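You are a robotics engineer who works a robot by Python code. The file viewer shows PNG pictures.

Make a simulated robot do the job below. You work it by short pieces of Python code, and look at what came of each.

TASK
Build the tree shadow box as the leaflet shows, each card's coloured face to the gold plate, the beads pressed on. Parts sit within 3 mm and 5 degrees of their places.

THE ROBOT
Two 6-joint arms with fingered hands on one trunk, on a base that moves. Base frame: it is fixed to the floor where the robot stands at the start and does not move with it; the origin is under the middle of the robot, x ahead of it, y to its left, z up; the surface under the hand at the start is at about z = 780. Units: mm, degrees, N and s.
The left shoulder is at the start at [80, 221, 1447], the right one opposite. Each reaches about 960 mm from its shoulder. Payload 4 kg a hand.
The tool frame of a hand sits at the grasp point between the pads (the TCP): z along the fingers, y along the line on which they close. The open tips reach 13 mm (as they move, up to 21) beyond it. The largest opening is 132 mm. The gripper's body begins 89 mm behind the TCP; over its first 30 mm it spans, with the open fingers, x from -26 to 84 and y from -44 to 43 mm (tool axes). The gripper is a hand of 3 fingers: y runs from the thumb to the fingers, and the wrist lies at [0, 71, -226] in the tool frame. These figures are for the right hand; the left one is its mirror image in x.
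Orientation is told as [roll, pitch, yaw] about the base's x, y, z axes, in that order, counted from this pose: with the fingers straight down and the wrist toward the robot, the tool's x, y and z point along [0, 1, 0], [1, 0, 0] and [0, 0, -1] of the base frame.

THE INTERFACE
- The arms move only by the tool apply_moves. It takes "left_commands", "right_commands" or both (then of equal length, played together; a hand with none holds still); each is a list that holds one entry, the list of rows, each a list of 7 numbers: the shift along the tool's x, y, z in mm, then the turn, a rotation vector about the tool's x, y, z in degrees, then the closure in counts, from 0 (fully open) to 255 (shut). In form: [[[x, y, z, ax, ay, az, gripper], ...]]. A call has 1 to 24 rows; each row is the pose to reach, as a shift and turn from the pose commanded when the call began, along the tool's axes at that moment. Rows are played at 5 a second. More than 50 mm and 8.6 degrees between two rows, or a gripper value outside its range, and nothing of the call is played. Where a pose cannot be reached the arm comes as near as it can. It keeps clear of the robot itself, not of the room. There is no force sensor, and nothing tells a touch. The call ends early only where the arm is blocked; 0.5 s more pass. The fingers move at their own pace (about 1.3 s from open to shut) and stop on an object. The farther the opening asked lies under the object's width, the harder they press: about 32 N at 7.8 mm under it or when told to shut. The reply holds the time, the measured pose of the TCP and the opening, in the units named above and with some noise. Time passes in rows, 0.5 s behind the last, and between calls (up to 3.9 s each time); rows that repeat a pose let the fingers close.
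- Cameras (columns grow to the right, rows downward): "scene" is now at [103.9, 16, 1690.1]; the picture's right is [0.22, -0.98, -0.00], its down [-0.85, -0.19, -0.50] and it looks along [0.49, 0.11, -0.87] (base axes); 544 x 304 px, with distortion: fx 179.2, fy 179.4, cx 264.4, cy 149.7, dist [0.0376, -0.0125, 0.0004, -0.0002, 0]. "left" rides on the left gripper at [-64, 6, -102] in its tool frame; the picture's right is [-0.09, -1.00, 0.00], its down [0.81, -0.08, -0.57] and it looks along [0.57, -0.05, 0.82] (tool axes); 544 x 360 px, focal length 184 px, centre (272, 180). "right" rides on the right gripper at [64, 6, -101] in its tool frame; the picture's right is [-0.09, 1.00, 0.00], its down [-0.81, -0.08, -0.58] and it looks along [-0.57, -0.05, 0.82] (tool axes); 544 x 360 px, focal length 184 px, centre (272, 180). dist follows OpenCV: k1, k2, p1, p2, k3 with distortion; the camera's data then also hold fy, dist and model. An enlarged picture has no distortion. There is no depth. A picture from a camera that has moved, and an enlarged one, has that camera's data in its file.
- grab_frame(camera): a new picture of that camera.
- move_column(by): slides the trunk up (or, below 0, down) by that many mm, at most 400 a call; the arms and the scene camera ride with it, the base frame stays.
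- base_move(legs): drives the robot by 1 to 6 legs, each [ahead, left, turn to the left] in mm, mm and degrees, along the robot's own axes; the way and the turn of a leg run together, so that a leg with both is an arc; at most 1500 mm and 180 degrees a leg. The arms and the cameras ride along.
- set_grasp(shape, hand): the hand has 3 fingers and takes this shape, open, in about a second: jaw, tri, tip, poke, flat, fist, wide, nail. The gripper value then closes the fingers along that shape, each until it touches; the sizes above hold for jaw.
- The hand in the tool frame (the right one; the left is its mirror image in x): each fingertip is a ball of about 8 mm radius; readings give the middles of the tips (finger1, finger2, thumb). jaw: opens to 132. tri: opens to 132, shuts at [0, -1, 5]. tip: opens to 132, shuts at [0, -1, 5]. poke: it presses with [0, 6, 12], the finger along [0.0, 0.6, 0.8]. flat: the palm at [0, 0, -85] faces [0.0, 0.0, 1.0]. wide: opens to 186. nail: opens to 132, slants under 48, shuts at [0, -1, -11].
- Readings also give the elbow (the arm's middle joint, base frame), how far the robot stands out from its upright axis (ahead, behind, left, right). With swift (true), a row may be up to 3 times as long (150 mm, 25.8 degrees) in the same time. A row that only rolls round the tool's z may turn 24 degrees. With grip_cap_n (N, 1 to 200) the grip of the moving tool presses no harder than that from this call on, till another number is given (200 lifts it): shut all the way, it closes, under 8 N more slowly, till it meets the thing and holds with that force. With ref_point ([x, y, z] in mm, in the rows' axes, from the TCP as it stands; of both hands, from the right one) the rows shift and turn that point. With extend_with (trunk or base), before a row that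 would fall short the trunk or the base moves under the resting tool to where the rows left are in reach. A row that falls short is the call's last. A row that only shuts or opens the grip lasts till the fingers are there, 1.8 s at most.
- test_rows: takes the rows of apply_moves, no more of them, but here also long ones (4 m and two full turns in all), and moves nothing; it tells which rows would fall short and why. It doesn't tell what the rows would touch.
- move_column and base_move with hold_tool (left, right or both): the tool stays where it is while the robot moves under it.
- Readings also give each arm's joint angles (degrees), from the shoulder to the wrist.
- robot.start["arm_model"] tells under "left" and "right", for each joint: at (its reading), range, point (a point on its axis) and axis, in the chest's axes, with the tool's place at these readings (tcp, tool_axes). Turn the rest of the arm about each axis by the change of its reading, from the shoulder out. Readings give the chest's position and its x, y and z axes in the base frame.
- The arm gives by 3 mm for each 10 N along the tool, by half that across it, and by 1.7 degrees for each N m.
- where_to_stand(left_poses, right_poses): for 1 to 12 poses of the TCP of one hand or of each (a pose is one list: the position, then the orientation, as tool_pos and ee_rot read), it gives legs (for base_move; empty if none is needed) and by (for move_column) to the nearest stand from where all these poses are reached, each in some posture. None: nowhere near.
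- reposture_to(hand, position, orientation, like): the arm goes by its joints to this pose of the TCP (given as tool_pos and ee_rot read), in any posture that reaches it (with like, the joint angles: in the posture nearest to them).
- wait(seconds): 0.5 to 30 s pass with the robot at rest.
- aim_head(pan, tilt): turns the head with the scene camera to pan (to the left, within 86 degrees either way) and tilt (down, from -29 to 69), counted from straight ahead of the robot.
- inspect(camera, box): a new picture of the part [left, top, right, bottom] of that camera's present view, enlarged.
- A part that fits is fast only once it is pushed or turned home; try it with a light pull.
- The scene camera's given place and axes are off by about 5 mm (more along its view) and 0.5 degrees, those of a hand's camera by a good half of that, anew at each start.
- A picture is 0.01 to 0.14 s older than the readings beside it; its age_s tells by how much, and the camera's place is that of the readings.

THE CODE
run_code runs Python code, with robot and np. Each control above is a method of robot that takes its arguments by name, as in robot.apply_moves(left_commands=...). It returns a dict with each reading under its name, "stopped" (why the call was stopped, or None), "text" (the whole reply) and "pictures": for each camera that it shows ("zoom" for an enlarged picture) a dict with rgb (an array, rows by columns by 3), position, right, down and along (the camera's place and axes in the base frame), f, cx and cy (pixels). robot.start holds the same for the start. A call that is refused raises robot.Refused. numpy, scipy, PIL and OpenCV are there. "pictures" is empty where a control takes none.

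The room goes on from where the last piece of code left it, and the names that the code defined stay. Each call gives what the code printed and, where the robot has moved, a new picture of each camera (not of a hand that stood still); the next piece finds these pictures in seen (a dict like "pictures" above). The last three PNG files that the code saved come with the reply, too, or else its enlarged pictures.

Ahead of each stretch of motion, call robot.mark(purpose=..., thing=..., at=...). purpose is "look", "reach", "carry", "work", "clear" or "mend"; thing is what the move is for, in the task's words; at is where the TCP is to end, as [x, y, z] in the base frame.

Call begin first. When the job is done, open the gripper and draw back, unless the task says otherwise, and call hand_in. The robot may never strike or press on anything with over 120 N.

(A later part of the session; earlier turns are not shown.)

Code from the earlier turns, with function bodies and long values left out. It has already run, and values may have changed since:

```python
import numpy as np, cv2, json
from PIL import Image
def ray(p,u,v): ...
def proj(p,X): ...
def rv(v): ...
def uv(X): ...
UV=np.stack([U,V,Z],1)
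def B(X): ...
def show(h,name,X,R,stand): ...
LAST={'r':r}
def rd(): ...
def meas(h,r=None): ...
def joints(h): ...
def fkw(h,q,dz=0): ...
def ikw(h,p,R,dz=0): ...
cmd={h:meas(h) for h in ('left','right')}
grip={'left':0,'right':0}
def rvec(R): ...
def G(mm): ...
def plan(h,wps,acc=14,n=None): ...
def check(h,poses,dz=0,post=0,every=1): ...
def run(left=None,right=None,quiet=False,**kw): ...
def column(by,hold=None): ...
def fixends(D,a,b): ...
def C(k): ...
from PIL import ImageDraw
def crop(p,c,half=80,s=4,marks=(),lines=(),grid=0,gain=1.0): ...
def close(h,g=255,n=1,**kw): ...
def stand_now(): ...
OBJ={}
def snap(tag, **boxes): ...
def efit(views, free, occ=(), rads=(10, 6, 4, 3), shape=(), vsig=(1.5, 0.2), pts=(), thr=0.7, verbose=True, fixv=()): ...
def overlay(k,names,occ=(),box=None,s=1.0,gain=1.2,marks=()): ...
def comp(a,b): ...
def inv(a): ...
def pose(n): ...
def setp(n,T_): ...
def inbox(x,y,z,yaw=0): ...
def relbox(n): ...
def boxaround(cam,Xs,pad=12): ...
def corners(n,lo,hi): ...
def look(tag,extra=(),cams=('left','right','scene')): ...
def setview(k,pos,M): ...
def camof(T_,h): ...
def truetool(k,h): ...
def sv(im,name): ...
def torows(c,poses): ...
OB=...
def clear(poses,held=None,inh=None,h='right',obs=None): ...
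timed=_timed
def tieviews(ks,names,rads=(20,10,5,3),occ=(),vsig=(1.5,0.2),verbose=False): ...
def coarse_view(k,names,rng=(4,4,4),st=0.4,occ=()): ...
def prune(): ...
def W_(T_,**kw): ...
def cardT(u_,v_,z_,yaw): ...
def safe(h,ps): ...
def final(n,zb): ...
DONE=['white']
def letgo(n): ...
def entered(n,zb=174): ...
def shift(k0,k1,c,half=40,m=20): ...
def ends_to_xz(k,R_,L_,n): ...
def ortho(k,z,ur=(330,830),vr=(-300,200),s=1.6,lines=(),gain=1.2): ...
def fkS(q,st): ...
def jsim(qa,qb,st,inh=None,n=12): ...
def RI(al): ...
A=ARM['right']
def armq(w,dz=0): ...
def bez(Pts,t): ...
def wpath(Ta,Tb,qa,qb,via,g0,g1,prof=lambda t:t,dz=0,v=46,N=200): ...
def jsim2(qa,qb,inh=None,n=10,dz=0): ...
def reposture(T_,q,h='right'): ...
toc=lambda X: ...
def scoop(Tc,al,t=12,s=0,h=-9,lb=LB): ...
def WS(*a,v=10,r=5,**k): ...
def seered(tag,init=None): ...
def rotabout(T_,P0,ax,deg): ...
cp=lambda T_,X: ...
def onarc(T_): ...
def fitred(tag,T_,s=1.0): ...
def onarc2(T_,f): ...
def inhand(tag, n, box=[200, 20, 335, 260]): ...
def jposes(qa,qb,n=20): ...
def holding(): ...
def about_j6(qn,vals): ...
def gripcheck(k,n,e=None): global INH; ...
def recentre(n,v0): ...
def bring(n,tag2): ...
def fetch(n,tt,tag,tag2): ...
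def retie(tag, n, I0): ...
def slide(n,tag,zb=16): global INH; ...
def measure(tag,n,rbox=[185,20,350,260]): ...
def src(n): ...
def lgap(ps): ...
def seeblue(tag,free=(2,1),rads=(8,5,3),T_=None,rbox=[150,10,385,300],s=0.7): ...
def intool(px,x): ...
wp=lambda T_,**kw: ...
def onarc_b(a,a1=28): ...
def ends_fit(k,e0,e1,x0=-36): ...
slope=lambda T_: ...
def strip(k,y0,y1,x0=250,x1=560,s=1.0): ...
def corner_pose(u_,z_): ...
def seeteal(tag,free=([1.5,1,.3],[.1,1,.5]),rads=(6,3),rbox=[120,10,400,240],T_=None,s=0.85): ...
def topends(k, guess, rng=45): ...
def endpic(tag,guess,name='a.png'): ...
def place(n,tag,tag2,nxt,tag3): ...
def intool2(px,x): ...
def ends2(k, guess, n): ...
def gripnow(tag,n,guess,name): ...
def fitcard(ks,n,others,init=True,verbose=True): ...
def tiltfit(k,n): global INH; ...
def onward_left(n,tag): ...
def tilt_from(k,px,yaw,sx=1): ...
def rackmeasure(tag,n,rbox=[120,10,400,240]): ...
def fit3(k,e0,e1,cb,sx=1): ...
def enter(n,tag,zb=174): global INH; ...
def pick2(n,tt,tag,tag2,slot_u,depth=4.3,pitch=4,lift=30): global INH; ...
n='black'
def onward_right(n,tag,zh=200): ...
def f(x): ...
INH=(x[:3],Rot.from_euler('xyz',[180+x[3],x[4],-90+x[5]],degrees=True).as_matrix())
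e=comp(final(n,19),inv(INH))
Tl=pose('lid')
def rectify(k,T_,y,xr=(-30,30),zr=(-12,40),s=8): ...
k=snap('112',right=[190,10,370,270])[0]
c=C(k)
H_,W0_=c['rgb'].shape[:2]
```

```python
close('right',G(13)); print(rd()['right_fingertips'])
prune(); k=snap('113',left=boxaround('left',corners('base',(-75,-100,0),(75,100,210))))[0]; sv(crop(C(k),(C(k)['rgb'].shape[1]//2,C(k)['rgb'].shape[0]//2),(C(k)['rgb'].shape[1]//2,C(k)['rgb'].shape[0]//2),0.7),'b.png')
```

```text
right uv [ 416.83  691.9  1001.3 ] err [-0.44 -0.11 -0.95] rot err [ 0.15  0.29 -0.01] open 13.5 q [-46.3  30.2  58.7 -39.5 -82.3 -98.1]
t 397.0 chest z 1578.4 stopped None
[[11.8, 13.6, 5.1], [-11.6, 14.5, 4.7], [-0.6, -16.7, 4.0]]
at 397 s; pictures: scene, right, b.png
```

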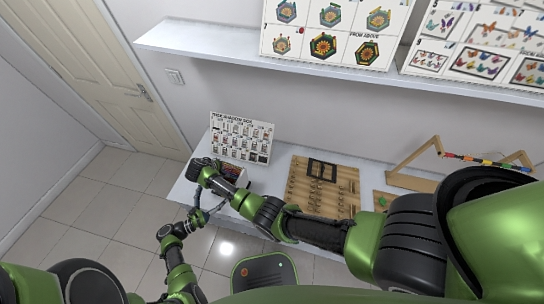

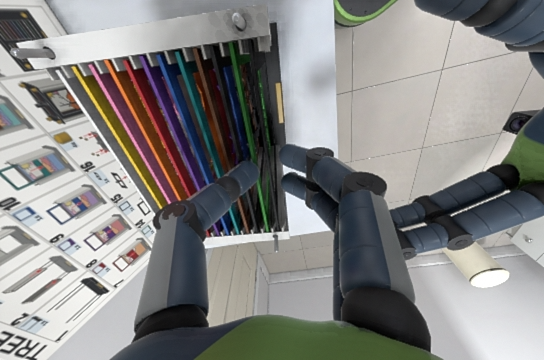

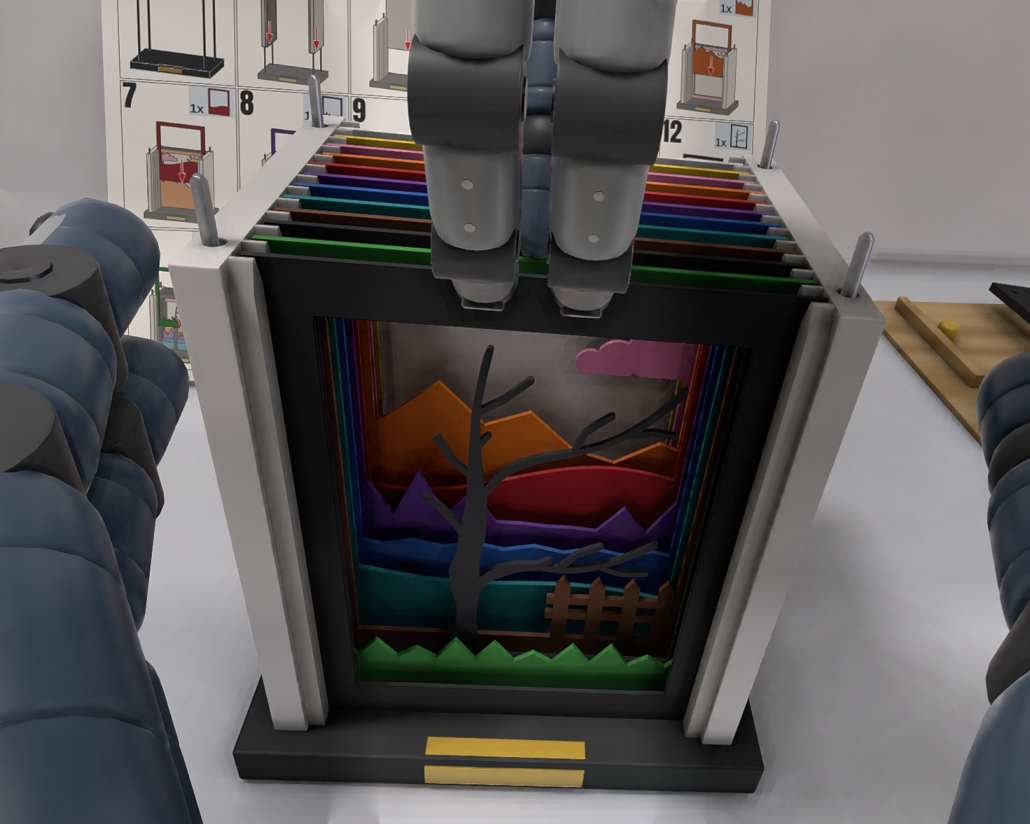

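```python
st=stand_now(); print(st, uv(np.array(rd()['chest position'])))
def RL(al,side=1):
    # lid axes in the tool frame; side=1: tool y along the lid's +y
    return rv([-al,0,0]).T@np.array([[-side,0,0],[0,side,0],[0,0,-1.]]) if False else rv([al,0,0])@np.array([[-side,0,0],[0,side,0],[0,0,-1.]])
print(RI(5.6)@[0,0,-1.],RL(5.6)@[0,0,-1.])
def lidI(al=4.5,side=1,h=17.5):
    R=RL(al,side); return (np.array([0,-0.3,4.2])-R@[0,0,h],R)
Tbox=inbox(0,0,198.1)
for side in (1,-1):
    for dz in (20,-20,-50,-80):
        print('side',side,'dz',dz)
        for nm,T_ in (('pick',pose('lid')),('seat',Tbox),('hover',inbox(0,0,235))):
            t_=comp(T_,inv(lidI(4.5,side))); show('right',nm,uv(t_[0]),t_[1],(*st,dz))
```

```text
(np.float64(-5.574462023956722), np.float64(339.37580257458467), 24.3) [  -0.37  341.23 1578.4 ]
[ 0.  -0.1  1. ] [ 0.  -0.1  1. ]
side 1 dz 20
pick      [727 150 824] d=700 [([24, 35, 39, -30, -77, -82], 37), ([24, 35, 39, 150, 77, 98], 14)]
seat      [ 471  684 1020] d=684 [([-36, 48, 49, -17, -129, -30], -15), ([-36, 48, 49, 163, 129, 150], -15)]
hover     [ 471  684 1057] d=673 [([-36, 49, 54, -18, -134, -32], -20), ([-36, 49, 54, 162, 134, 148], -20)]
side 1 dz -20
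pick      [727 150 824] d=678 [([24, 32, 52, -30, -85, -86], 29), ([24, 32, 52, 150, 85, 94], 13)]
seat      [ 471  684 1020] d=673 [([-36, 49, 54, -18, -135, -32], -20), ([-36, 49, 54, 162, 135, 148], -20)]
hover     [ 471  684 1057] d=664 [([-36, 50, 58, -20, -140, -34], -25), ([-36, 50, 58, 160, 140, 146], -25)]
side 1 dz -50
pick      [727 150 824] d=662 [([24, 31, 59, -30, -90, -89], 24), ([24, 31, 59, 150, 90, 91], 13)]
seat      [ 471  684 1020] d=665 [([-36, 50, 57, -20, -139, -34], -24), ([-36, 50, 57, 160, 139, 146], -24)]
hover     [ 471  684 1057] d=658 [([-36, 51, 60, -22, -143, -37], -29), ([-36, 51, 60, 158, 143, 143], -29)]
side 1 dz -80
pick      [727 150 824] d=647 [([24, 31, 64, -30, -95, -92], 19), ([24, 31, 64, 150, 95, 88], 13)]
seat      [ 471  684 1020] d=659 [([-36, 51, 60, -21, -142, -36], -28), ([-36, 51, 60, 159, 142, 144], -28)]
hover     [ 471  684 1057] d=654 [([-36, 53, 62, -24, -146, -39], -32), ([-36, 53, 62, 156, 146, 141], -32)]
side -1 dz 20
pick      [727 150 824] d=713 [([34, 40, 29, 41, -80, 69], 26), ([34, 40, 29, -139, 80, -111], 25)]
seat      [ 471  684 1020] d=594 [([-32, 30, 81, 16, -79, 155], 17), ([-32, 30, 81, -164, 79, -25], -1)]
hover     [ 471  684 1057] d=582 [([-32, 32, 85, 15, -84, 156], 15), ([-32, 32, 85, -165, 84, -24], -1)]
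side -1 dz -20
pick      [727 150 824] d=690 [([34, 35, 45, 41, -89, 77], 26), ([34, 35, 45, -139, 89, -103], 24)]
seat      [ 471  684 1020] d=581 [([-32, 32, 85, 15, -84, 156], 15), ([-32, 32, 85, -165, 84, -24], -1)]
hover     [ 471  684 1057] d=571 [([-32, 34, 87, 15, -89, 157], 14), ([-32, 34, 87, -165, 89, -23], -1)]
side -1 dz -50
pick      [727 150 824] d=674 [([34, 33, 53, 41, -94, 81], 21), ([34, 33, 53, -139, 94, -99], 21)]
seat      [ 471  684 1020] d=572 [([-32, 34, 87, 15, -88, 157], 14), ([-32, 34, 87, -165, 88, -23], -1)]
hover     [ 471  684 1057] d=564 [([-32, 36, 89, 15, -93, 158], 13), ([-32, 36, 89, -165, 93, -22], -1)]
side -1 dz -80
pick      [727 150 824] d=659 [([34, 32, 60, 41, -98, 84], 17), ([34, 32, 60, -139, 98, -96], 17)]
seat      [ 471  684 1020] d=565 [([-32, 36, 89, 15, -92, 158], 13), ([-32, 36, 89, -165, 92, -22], -1)]
hover     [ 471  684 1057] d=559 [([-32, 39, 90, 15, -97, 159], 12), ([-32, 39, 90, -165, 97, -21], -1)]
at 397 s; pictures: none, as the robot has not moved
```

```python
cmd['right']=meas('right'); DZ=-180
ILID=lidI(4.5,-1); Tgl=comp(pose('lid'),inv(ILID)); Thov=(Tgl[0]-Tgl[1][:,2]*48,Tgl[1]); Thi=(Thov[0]+[0,0,-DZ],Thov[1])
print(uv(Tgl[0]),UV.T@Tgl[1][:,2],uv(Thi[0]))
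qn=np.array(joints('right'),float); qb=ikw('right',*Thi)[0][0]; print(qb)
D=[]; g0=grip['right']
for t in np.r_[np.linspace(0,0.04,40)[:-1],np.linspace(0.04,1,200)]:
    s=t*t/(t+0.03)*1.03; p,R=fkw('right',qn*(1-s)+qb*s); D.append((p+[0,0,45*(1-np.exp(-t/0.015))*(1-t)**2],R,g0+(G(26)-g0)*np.clip((t-0.2)/0.5,0,1),125))
D=fixends(D,cmd['right'],Thi); ps=timed(D,20); check('right',ps)
OB6=dict(box=([400,590,780],[545,780,991]),rodRF=([405,604,780],[414,613,1008]),rodRB=([508,592,780],[517,601,1008]),leaf=OB['leaf'],shelf=OB['shelf'],wall=OB['wall'],bracket=OB['bracket']); clear(ps[1:],obs=OB6); print(lgap(ps))
print(robot.test_rows(right_commands=[torows(cmd['right'],ps)])['text'])
print([round(np.linalg.norm(rvec(a[1].T@b[1]))) for a,b in zip(ps,ps[1:])])
```

```text
[727.04 149.86 824.45] [-0.    0.03 -1.  ] [ 727.07  148.57 1052.43]
[  34.51   31.46   64.6    41.71 -101.13   86.84]
0 [ 417  692 1012] tilt 0 wrist [ 348  703 1238] low 999 d 656 ([-46, 30, 61, -39, -84, -99], 31.1)
1 [ 423  692 1036] tilt 2 wrist [ 358  700 1264] low 1023 d 643 ([-45, 29, 66, -38, -88, -100], 27.4)
2 [ 439  692 1039] tilt 6 wrist [ 381  691 1269] low 1026 d 641 ([-43, 30, 67, -35, -89, -94], 26.2)
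3 [ 462  690 1037] tilt 12 wrist [ 412  678 1268] low 1022 d 642 ([-39, 30, 66, -32, -89, -86], 25.6)
4 [ 496  685 1035] tilt 19 wrist [ 451  657 1266] low 1020 d 644 ([-35, 30, 66, -28, -90, -75], 24.9)
5 [ 540  673 1036] tilt 26 wrist [ 496  629 1265] low 1019 d 645 ([-29, 30, 65, -22, -91, -61], 24.2)
6 [ 593  648 1039] tilt 33 wrist [ 543  591 1264] low 1020 d 646 ([-23, 30, 65, -16, -92, -47], 23.4)
7 [ 646  612 1043] tilt 38 wrist [ 587  548 1263] low 1021 d 647 ([-17, 30, 64, -10, -92, -32], 22.6)
8 [ 695  563 1045] tilt 40 wrist [ 626  500 1263] low 1022 d 648 ([-11, 30, 64, -4, -93, -17], 21.8)
9 [ 735  505 1046] tilt 41 wrist [ 660  448 1263] low 1022 d 649 ([-5, 31, 64, 2, -94, -3], 20.9)
10 [ 763  440 1045] tilt 39 wrist [ 688  391 1264] low 1021 d 649 ([2, 31, 64, 9, -95, 12], 20.0)
11 [ 778  372 1042] tilt 34 wrist [ 710  331 1265] low 1020 d 649 ([8, 31, 64, 15, -96, 27], 19.0)
12 [ 780  306 1040] tilt 28 wrist [ 726  268 1267] low 1020 d 649 ([15, 31, 64, 22, -97, 42], 17.9)
13 [ 772  251 1039] tilt 21 wrist [ 733  210 1270] low 1022 d 649 ([21, 31, 64, 28, -98, 55], 16.8)
14 [ 759  210 1041] tilt 14 wrist [ 735  161 1272] low 1026 d 648 ([26, 31, 64, 33, -99, 66], 15.8)
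15 [ 746  182 1045] tilt 8 wrist [ 733  122 1274] low 1031 d 648 ([29, 31, 64, 37, -100, 75], 15.0)
16 [ 736  163 1048] tilt 3 wrist [ 730   94 1275] low 1035 d 647 ([32, 31, 64, 39, -101, 82], 14.4)
17 [ 729  152 1051] tilt 1 wrist [ 728   78 1276] low 1038 d 647 ([34, 31, 65, 41, -101, 85], 14.0)
18 [ 727  149 1052] tilt 2 wrist [ 727   72 1276] low 1039 d 647 ([35, 31, 65, 42, -101, 87], 13.9)
{'box': (26, 3), 'rodRF': (63, 0), 'rodRB': (55, 3), 'leaf': (-12, 7), 'shelf': (137, 16), 'wall': (68, 14), 'bracket': (23, 15)}
[35, 47, 59, 77, 103, 138, 166, 205, 253, 307, 366, 417, 455, 485, 510, 529, 543, 552, 555]
every row is in reach
right fingertips at the last pose, as now bent (base frame): [[753.0, -52.0, 1051.0], [730.0, -46.0, 1051.0], [749.0, -19.0, 1053.0]]
[3, 9, 12, 15, 19, 21, 21, 21, 21, 21, 21, 21, 19, 15, 12, 9, 5, 2]
at 397 s; pictures: scene
```

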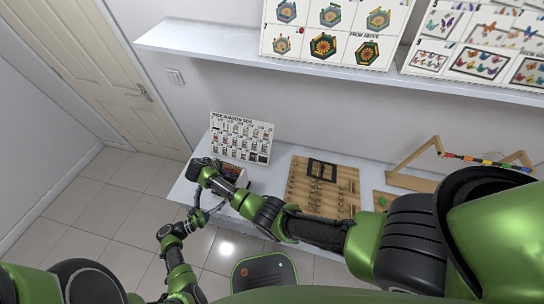

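```python
Thi=(Thov[0]+B([-32,0,-DZ]),Thov[1]); qb=ikw('right',*Thi)[0][0]
wa=cp(cmd['right'],A.wt); wb=cp(Thi,A.wt); D=[]
for t in np.r_[np.linspace(0,0.04,40)[:-1],np.linspace(0.04,1,200)]:
    s=t*t/(t+0.03)*1.03; w=wa*(1-s)+wb*s+B([-10*np.sin(np.pi*s),0,0]); q=np.r_[armq(w),qn[3:]*(1-s)+qb[3:]*s]
    p,R=fkw('right',q); D.append((p+[0,0,45*(1-np.exp(-t/0.015))*(1-t)**2],R,g0+(G(26)-g0)*np.clip((t-0.2)/0.5,0,1),120))
D=fixends(D,cmd['right'],Thi); ps=timed(D,20); check('right',ps); clear(ps[1:],obs=OB6); print(lgap(ps))
print(robot.test_rows(right_commands=[torows(cmd['right'],ps)])['text'])
print([round(np.linalg.norm(rvec(a[1].T@b[1]))) for a,b in zip(ps,ps[1:])])
```

```text
0 [ 417  692 1011] tilt 0 wrist [ 348  703 1237] low 998 d 656 ([-46, 30, 61, -39, -84, -99], 31.1)
1 [ 418  691 1036] tilt 2 wrist [ 352  696 1263] low 1023 d 638 ([-46, 28, 68, -38, -87, -100], 27.5)
2 [ 423  687 1040] tilt 8 wrist [ 361  678 1269] low 1027 d 624 ([-44, 26, 72, -36, -89, -95], 26.3)
3 [ 431  680 1040] tilt 15 wrist [ 373  652 1268] low 1026 d 608 ([-42, 23, 77, -32, -89, -86], 25.7)
4 [ 445  668 1042] tilt 23 wrist [ 390  619 1267] low 1026 d 589 ([-38, 19, 83, -28, -90, -76], 24.9)
5 [ 468  648 1046] tilt 32 wrist [ 411  578 1265] low 1029 d 568 ([-34, 15, 88, -23, -91, -63], 24.0)
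6 [ 499  618 1053] tilt 40 wrist [ 434  533 1264] low 1033 d 548 ([-29, 11, 93, -17, -92, -49], 23.0)
7 [ 535  580 1060] tilt 46 wrist [ 457  488 1264] low 1037 d 533 ([-22, 8, 97, -12, -93, -35], 21.9)
8 [ 571  533 1064] tilt 50 wrist [ 481  443 1263] low 1040 d 522 ([-16, 6, 99, -6, -94, -21], 21.0)
9 [ 606  481 1066] tilt 51 wrist [ 505  399 1264] low 1040 d 516 ([-9, 5, 101, 0, -95, -8], 20.0)
10 [ 637  424 1065] tilt 50 wrist [ 529  355 1264] low 1039 d 515 ([-2, 5, 101, 6, -96, 5], 18.9)
11 [ 661  365 1061] tilt 47 wrist [ 554  310 1265] low 1036 d 519 ([5, 6, 100, 11, -97, 18], 17.9)
12 [ 679  308 1055] tilt 41 wrist [ 581  264 1266] low 1032 d 529 ([12, 8, 98, 17, -98, 32], 16.7)
13 [ 691  256 1049] tilt 34 wrist [ 608  217 1268] low 1028 d 544 ([19, 11, 94, 23, -100, 46], 15.4)
14 [ 696  215 1045] tilt 25 wrist [ 634  174 1270] low 1027 d 562 ([24, 14, 90, 29, -101, 59], 14.1)
15 [ 697  186 1044] tilt 17 wrist [ 655  137 1272] low 1029 d 580 ([28, 18, 85, 34, -102, 69], 13.0)
16 [ 697  168 1046] tilt 10 wrist [ 673  109 1274] low 1032 d 596 ([31, 21, 81, 37, -103, 78], 12.1)
17 [ 696  157 1049] tilt 4 wrist [ 685   88 1275] low 1035 d 609 ([34, 24, 77, 40, -104, 84], 11.4)
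18 [ 695  151 1051] tilt 1 wrist [ 692   76 1276] low 1038 d 616 ([35, 25, 75, 42, -104, 88], 11.0)
19 [ 695  149 1052] tilt 2 wrist [ 695   72 1276] low 1039 d 619 ([35, 26, 74, 42, -104, 89], 10.8)
{'box': (29, 0), 'rodRF': (54, 3), 'rodRB': (24, 5), 'leaf': (64, 8), 'shelf': (137, 17), 'wall': (104, 18), 'bracket': (47, 18)}
[35, 46, 54, 65, 83, 95, 110, 135, 167, 209, 260, 318, 378, 419, 455, 483, 505, 521, 530, 533]
every row is in reach
right fingertips at the last pose, as now bent (base frame): [[722.0, -44.0, 1051.0], [699.0, -38.0, 1051.0], [718.0, -11.0, 1053.0]]
[3, 8, 11, 15, 18, 20, 20, 20, 20, 20, 20, 20, 20, 18, 15, 11, 8, 5, 2]
at 397 s; pictures: scene
```

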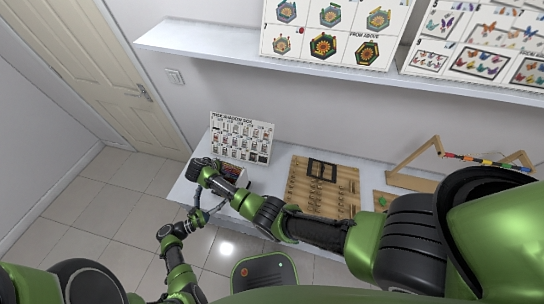

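```python
D=[]
for t in np.r_[np.linspace(0,0.04,40)[:-1],np.linspace(0.04,1,200)]:
    s=t*t/(t+0.03)*1.03; w=wa*(1-s)+wb*s+B([-10*np.sin(np.pi*s),0,0]); q=np.r_[armq(w),qn[3:]*(1-s)+qb[3:]*s]
    p,R=fkw('right',q); D.append((p+[0,0,45*(1-np.exp(-t/0.015))*(1-t)**2+18*np.sin(np.pi*s)*(1-s)*1.5],R,g0+(G(26)-g0)*np.clip((t-0.2)/0.5,0,1),120))
D=fixends(D,cmd['right'],Thi); ps=timed(D,20); clear(ps[1:],obs=OB6); safe('right',ps)
robot.mark(purpose='reach',thing='lid',at=[float(x) for x in Tgl[0]])
r=run(right=ps,swift=True); assert r['stopped'] is None and np.linalg.norm(meas('right')[0]-cmd['right'][0])<8
column(DZ,'left')
prune(); ks=snap('114',right=[60,0,490,300],scene=[170,110,390,260]); k='r114'; setview(k,*camof(meas('right'),'right'))
print(coarse_view(k,['lid'],rng=(4,4,4),st=0.5)); efit({k:['lid']},{},rads=(12,6,3),vsig=(2,0.15)); tt=truetool(k,'right'); print('tool',uv(tt[0]),UV.T@(tt[0]-cmd['right'][0]),UV.T@rvec(tt[1]@cmd['right'][1].T))
sv(overlay(k,['lid'],s=0.55),'a.png'); print(rd()['right_fingertips'])
```

```text
{'box': (30, 0), 'rodRF': (59, 3), 'rodRB': (39, 5), 'leaf': (65, 8), 'shelf': (137, 17), 'wall': (104, 18), 'bracket': (47, 18)}
right uv [ 699.77  150.04 1056.9 ] err [4.7  1.47 4.47] rot err [-0.23 -0.14  0.09] open 25.8 q [  34.8   26.1   74.    42.1 -104.    88.9]
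t 402.1 chest z 1579.0 stopped None
left uv [ 340.93  689.55 1011.7 ] err [3.04 0.34 1.7 ] rot err [ 0.11  0.09 -0.1 ] open 131.9 q [  31.9  -18.1  111.4   90.8 -104.4    3.2]
right uv [701.14 148.74 876.5 ] err [6.07 0.17 4.07] rot err [-0.23 -0.24  0.09] open 25.8 q [  34.7   26.1   73.9   42.1 -104.    89. ]
t 405.3 chest z 1399.4 stopped None
(array([-3. ,  1. , -0.5]), 0.89, 0.23)
r114/lid n=107 in=86 med=0.41
r114 [ 0.   -0.84  0.53 -0.08  0.06  0.02]
tool [698.21 149.48 876.07] [3.14 0.91 3.63] [-0.21 -0.21  0.25]
[[11.4, 21.3, 5.2], [-11.7, 20.4, 5.2], [0.6, -22.2, 3.7]]
at 405 s; pictures: scene, right, a.png
```

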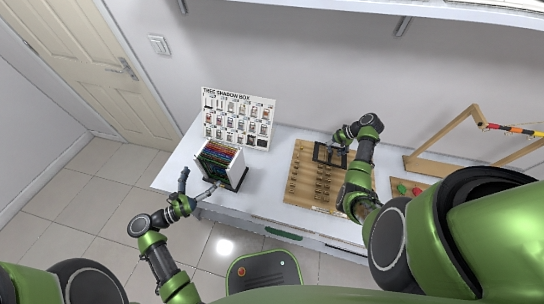

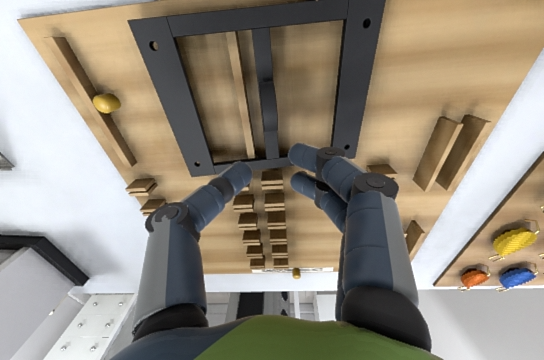

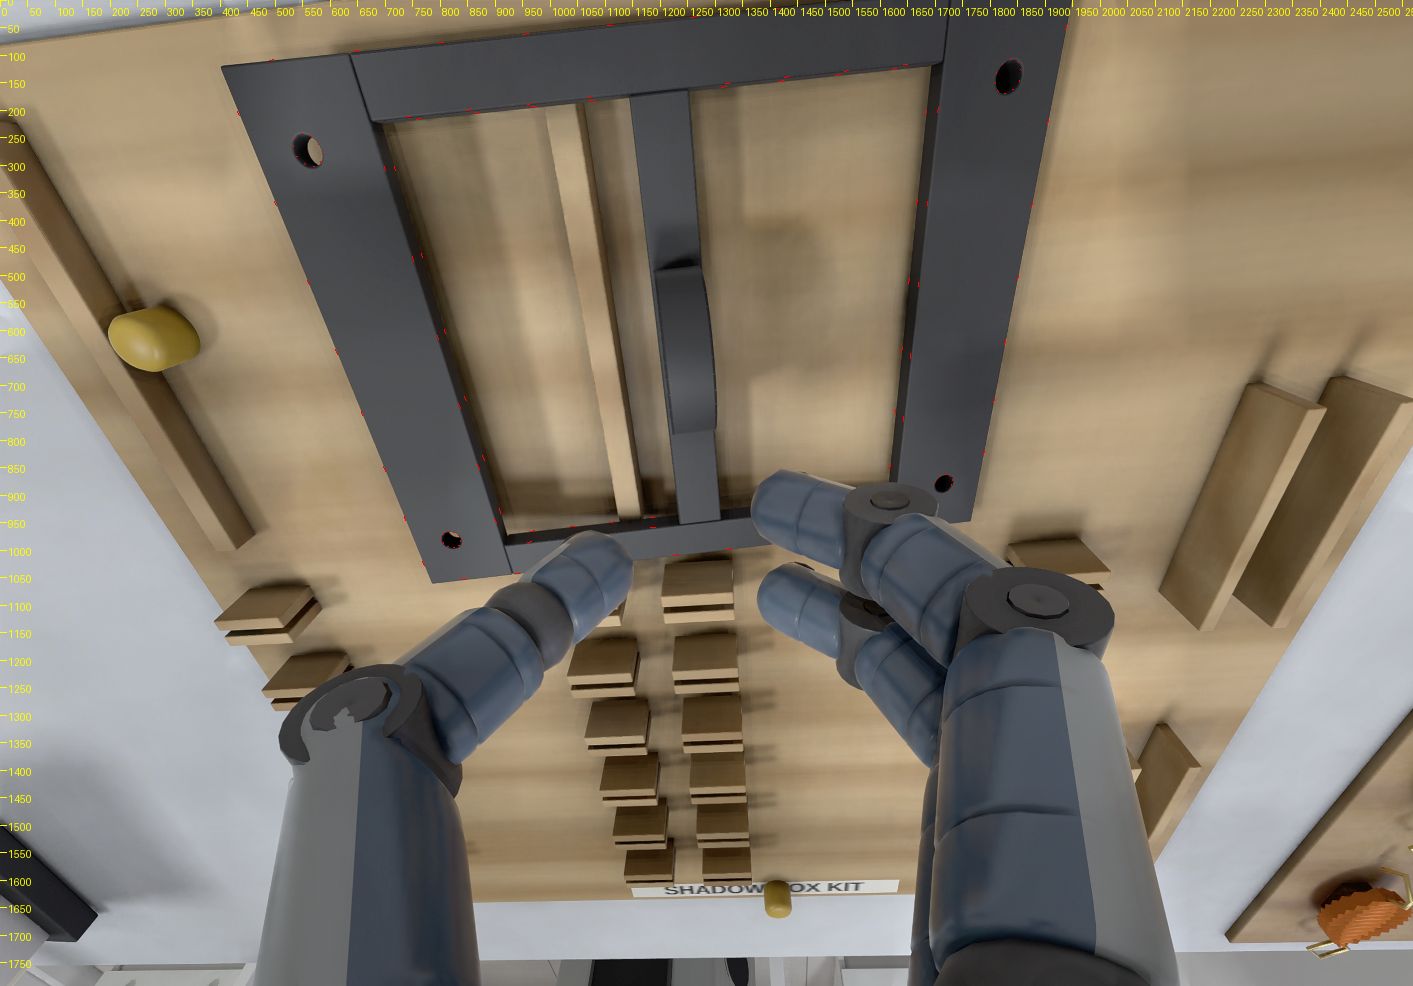

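```python
Tl=pose('lid'); c=C('r114')
for px in ((1190,492),(1268,485),(1222,787),(1298,783)):
    o,d=ray(c,*px); o=Tl[1].T@(o-Tl[0]); d=Tl[1].T@d; z_=10 if px[1]<600 else 25; print(px,np.round(o+d*(z_-o[2])/d[2],1))
cmd['right']=tt; Tgl=comp(Tl,inv(ILID))
ps=plan('right',[dict(p=Tgl[0]-Tgl[1][:,2]*27,R=Tgl[1],v=20,r=14),dict(p=Tgl[0],v=9)],acc=8); check('right',ps,every=2); safe('right',ps); run(right=ps,quiet=True)
close('right',255,grip_cap_n=20); print(rd()['right_fingertips'])
def lidinhand(tag,I_,rads=(20,10,5,3),free=(3,2),name='a.png'):
    prune(); k=snap(tag,right=[30,0,520,260])[0]; setview(k,*camof(cmd['right'],'right')); setp('lid',comp(cmd['right'],I_))
    efit({k:['lid']},{'lid':free},rads=rads,fixv=[k],verbose=False); I2=comp(inv(cmd['right']),pose('lid'))
    print(tag,[((np.abs(e)<1).sum(),len(e),round(np.median(np.abs(e)),2)) for m,e in LAST['M']],'lid in hand',I2[0],rvec(I2[1]@RL(0,-1).T)); sv(overlay(k,['lid'],s=0.48),name); return I2
LID0=pose('lid'); I2=lidinhand('115',ILID)
```

```text
(1190, 492) [21.   5.6 10. ]
(1268, 485) [20.8 -5.1 10. ]
(1222, 787) [-15.3   5.9  25. ]
(1298, 783) [-16.   -5.1  25. ]
0 [701 149 874] tilt 1 wrist [ 700   73 1098] low 860 d 622 ([35, 27, 73, 42, -104, 89], 11.4)
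2 [720 149 857] tilt 1 wrist [ 720   72 1081] low 843 d 647 ([34, 30, 64, 41, -100, 86], 15.3)
4 [727 150 836] tilt 2 wrist [ 727   73 1060] low 822 d 664 ([34, 32, 58, 41, -96, 83], 18.8)
6 [727 150 824] tilt 2 wrist [ 727   73 1048] low 811 d 670 ([34, 32, 56, 41, -95, 82], 20.5)
right uv [726.12 152.37 823.3 ] err [-0.92  2.51 -1.15] rot err [-0.23 -0.14  0.09] open 8.5 q [ 34.1  31.8  56.2  40.9 -94.5  81.3]
t 408.7 chest z 1399.4 stopped None
[[12.1, 11.7, 5.0], [-11.8, 12.1, 5.5], [-0.2, -10.5, 3.0]]
115 [(np.int64(64), 87, np.float64(0.53))] lid in hand [ 0.74 -0.71 20.77] [ 5.02 -0.26 -1.21]
at 409 s; pictures: scene, right, a.png
```

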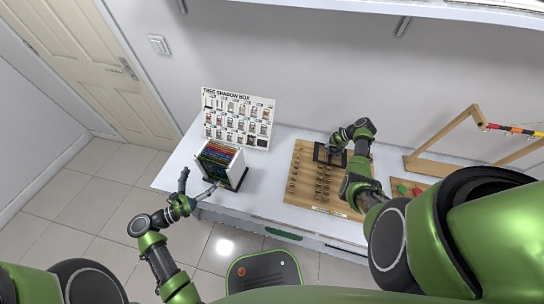

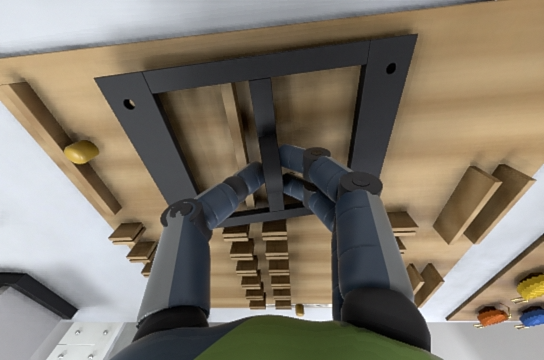

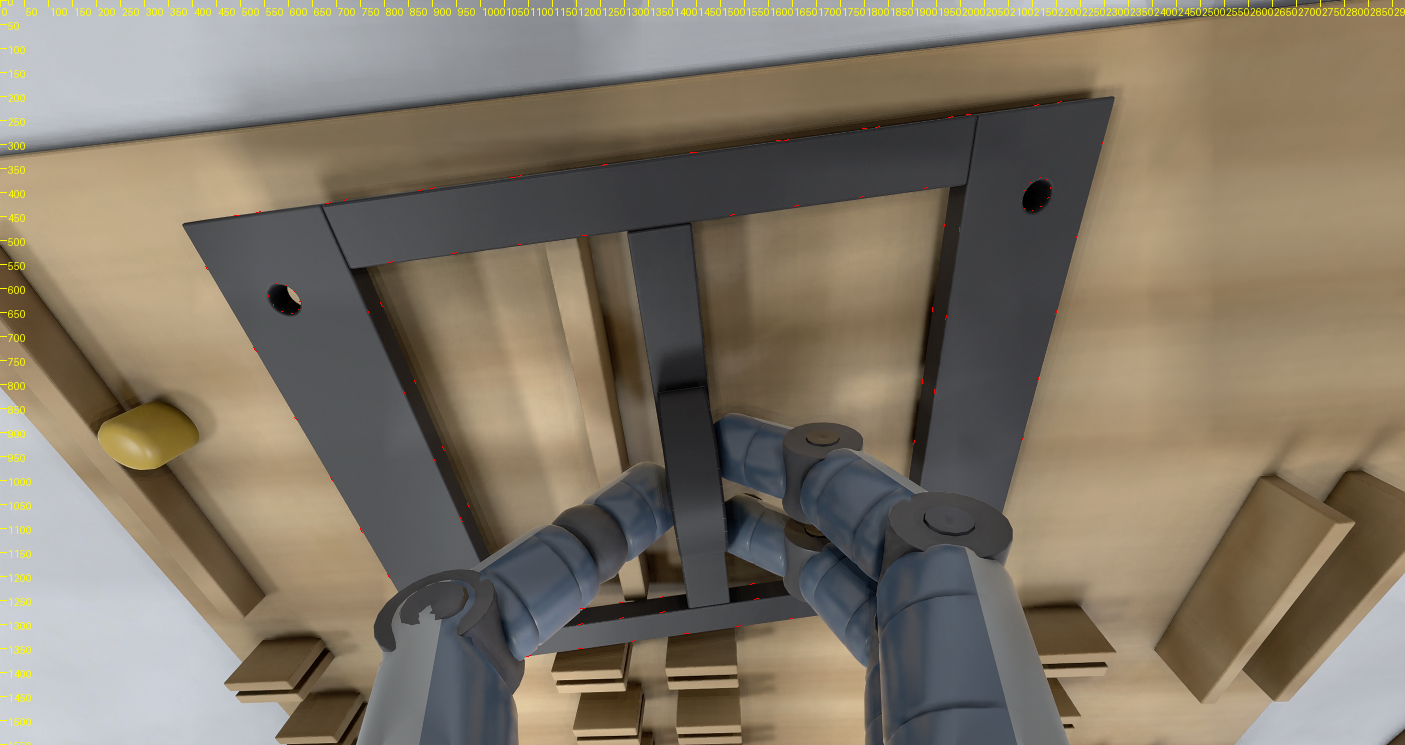

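```python
INH=I2; q=uv(comp(cmd['right'],INH)[0]); Rl0=comp(cmd['right'],INH)[1]; s=uv(inbox(0,0,0)[0])
ps=plan('right',[W_((B(q+[0,0,48]),Rl0),v=18,r=22),W_(cardT(615,300,985,-3),r=70,v=42),W_(cardT(505,470,1042,-6),r=60,v=42),W_(cardT(s[0],s[1],1040,-6.71),r=12,v=38),W_(inbox(0,0,223),v=10)],acc=9)
LIDPTS=np.array([[x,y,z] for x in np.linspace(-68,68,7) for y in np.linspace(-94,94,9) for z in (0,-7.3)])
OB7=dict(OB6,rods=OB['rods'],holders=([450,15,780],[645,341,809]),bead=([730,303,780],[748,322,803])); clear(ps,LIDPTS,INH,obs=OB7); check('right',ps,every=3); safe('right',ps); print(lgap(ps[-6:]))
robot.mark(purpose='carry',thing='lid',at=[float(x) for x in comp(inbox(0,0,198.1),inv(INH))[0]])
run(right=ps); print(rd()['right_fingertips'])
I3=lidinhand('116',INH,name='b.png'); ks=look('116',cams=('left','scene'))
c=C('l116'); H_,W0_=c['rgb'].shape[:2]; sv(overlay('l116',['lid','base','wL','wR'],s=0.85),'a.png')
```

```text
{'box': (24, 22), 'rodRF': (10, 22), 'rodRB': (10, 22), 'leaf': (67, 11), 'wall': (72, 0), 'rods': (7, 22), 'holders': (13, 0), 'bead': (57, 0)}
0 [727 150 829] tilt 2 wrist [ 727   73 1053] low 816 d 667 ([34, 32, 57, 41, -95, 82], 19.8)
3 [719 161 882] tilt 1 wrist [ 718   86 1106] low 869 d 632 ([33, 29, 70, 42, -102, 90], 12.8)
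6 [663 236 948] tilt 2 wrist [ 660  173 1177] low 935 d 543 ([24, 21, 94, 40, -108, 109], 6.7)
9 [ 602  320 1009] tilt 5 wrist [ 597  269 1240] low 997 d 472 ([12, 19, 111, 36, -112, 127], 2.7)
12 [ 539  418 1045] tilt 5 wrist [ 532  367 1276] low 1032 d 436 ([-4, 19, 118, 30, -112, 142], 3.3)
15 [ 496  523 1062] tilt 5 wrist [ 488  472 1294] low 1049 d 456 ([-19, 23, 114, 22, -107, 153], 7.5)
18 [ 479  631 1061] tilt 5 wrist [ 471  580 1293] low 1048 d 524 ([-29, 32, 99, 16, -99, 158], 14.1)
21 [ 470  685 1048] tilt 5 wrist [ 462  635 1280] low 1036 d 565 ([-33, 36, 89, 14, -92, 160], 12.3)
22 [ 470  685 1044] tilt 5 wrist [ 462  635 1275] low 1031 d 566 ([-33, 35, 89, 14, -92, 160], 12.4)
[126, 118, 116, 117, 111, 110]
right uv [ 471.03  688.68 1043.9 ] err [1.18 3.32 0.02] rot err [-0.11 -0.18 -0.05] open 8.2 q [-32.8  35.6  88.3  13.6 -91.3 159.4]
t 414.5 chest z 1399.4 stopped None
[[12.1, 11.7, 5.0], [-11.8, 12.1, 5.5], [-0.2, -10.5, 3.0]]
116 [(np.int64(56), 76, np.float64(0.4))] lid in hand [ 0.75 -0.78 20.86] [ 4.14 -0.57 -1.61]
at 415 s; pictures: scene, right, b.png, a.png
```

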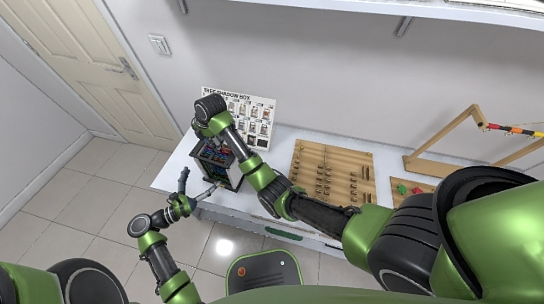

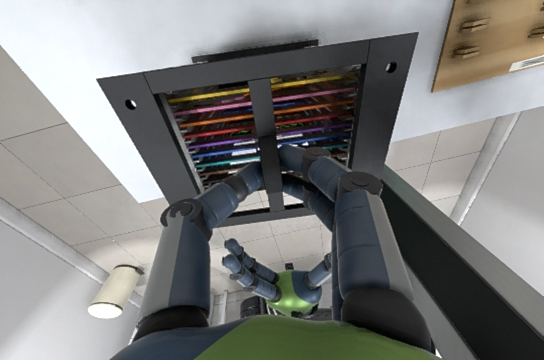

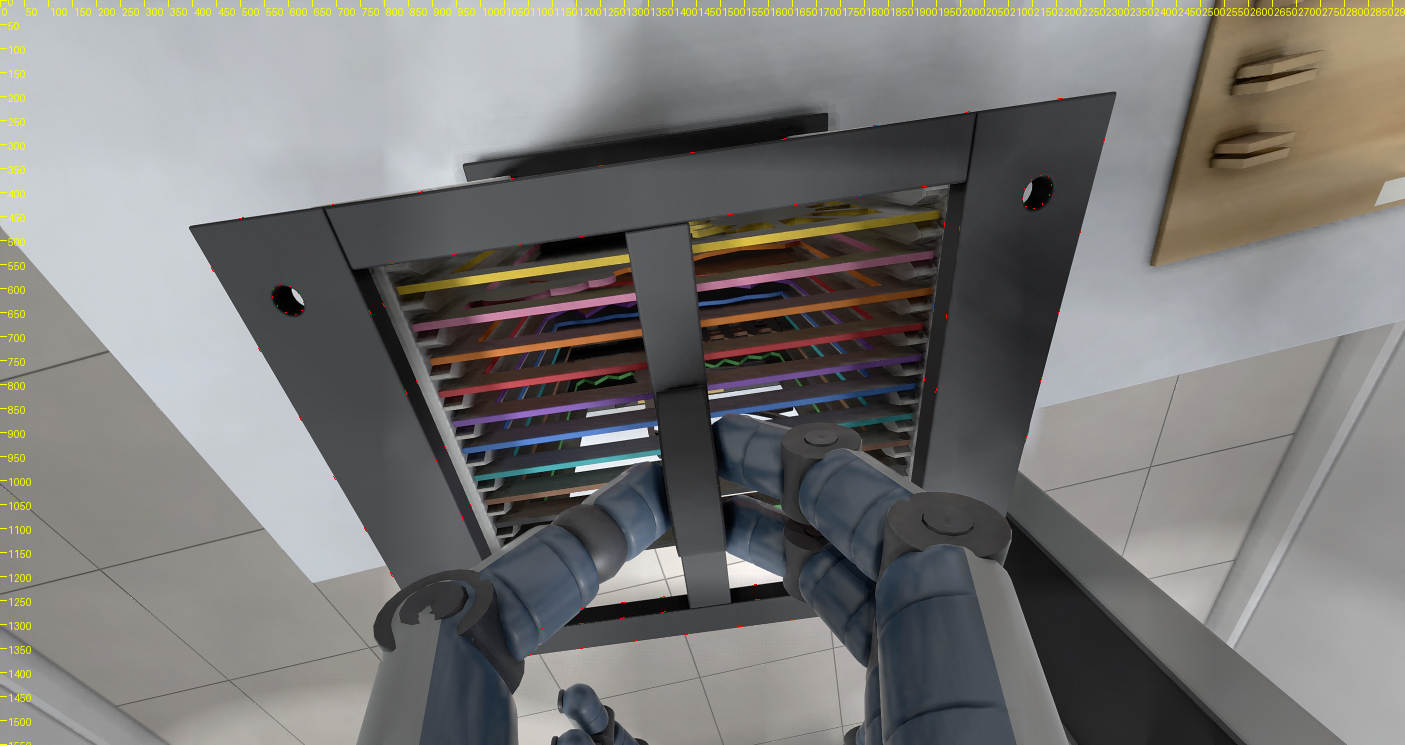

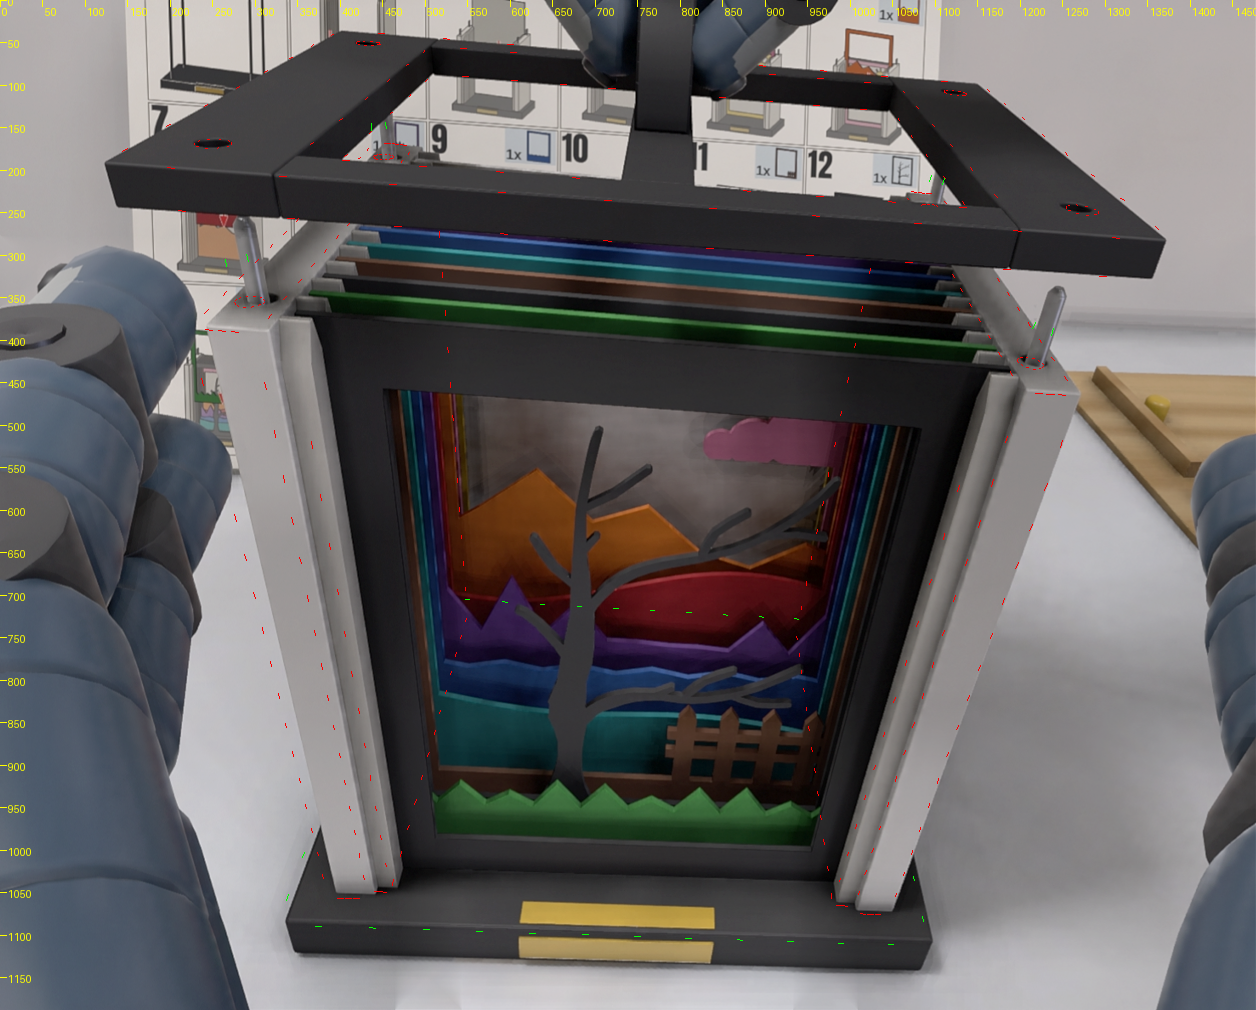

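```python
BOXN=['base','wL','wR']
def lidrep():
    Tb=inv(pose('base')); L=pose('lid')
    for sx,sy in ((-1,1),(-1,-1),(1,1),(1,-1)): print((sx,sy),np.round(Tb[0]+Tb[1]@cp(L,(sx*52,sy*82,-7.28))-[sx*52,sy*82,0],2),end='  ')
    print(relbox('lid'))
def lidfit(tag,s=0.85):
    kl,ks_='l'+tag,'s'+tag
    print([coarse_view(k,BOXN,occ=['lid']+DONE) for k in (kl,ks_)])
    tieviews([kl,ks_],BOXN,occ=['lid']+DONE,rads=(6,4,3),vsig=(1.8,0.15))
    efit({kl:['lid'],ks_:['lid']},{'lid':(3,1)},occ=[],rads=(16,8,4),fixv=[kl,ks_],verbose=False)
    efit({kl:BOXN+['lid'],ks_:BOXN+['lid']},{'lid':(3,1)},occ=DONE,rads=(4,3),vsig=(1.8,.15)); lidrep()
    sv(overlay(kl,['lid']+BOXN,box=(100,0,1400,520),s=1.15),'a.png'); sv(overlay(ks_,['lid']+BOXN,s=2.2),'b.png')
lidfit('116')
```

```text
[(array([-2. ,  2. ,  0.4]), 0.79, 0.33), (array([-2. , -1.6,  2. ]), 0.81, 0.63)]
l116/base n=20 in=12 med=0.85 | l116/wL n=91 in=83 med=0.30 | l116/wR n=85 in=65 med=0.40 | l116/lid n=125 in=97 med=0.51 | s116/base n=17 in=15 med=0.65 | s116/wL n=70 in=67 med=0.10 | s116/wR n=72 in=68 med=0.42 | s116/lid n=68 in=65 med=0.15
l116 [-1.39  1.75 -2.33  0.2  -0.02 -0.04]
s116 [ 0.98  1.28 -0.02  0.09 -0.06 -0.16]
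lid [ 469.6   686.82 1023.28] [-0.99  0.08 -6.26] sd [0.14 0.08 0.06 0.04 0.04 0.07]
(-1, 1) [ -1.9    1.99 214.52]  (-1, -1) [ -0.62   2.02 217.36]  (1, 1) [ -1.9    2.8  214.38]  (1, -1) [ -0.62   2.83 217.21]  (array([ -1.25,   2.54, 223.15]), array([-0.99,  0.08,  0.45]))
at 415 s; pictures: a.png, b.png
```

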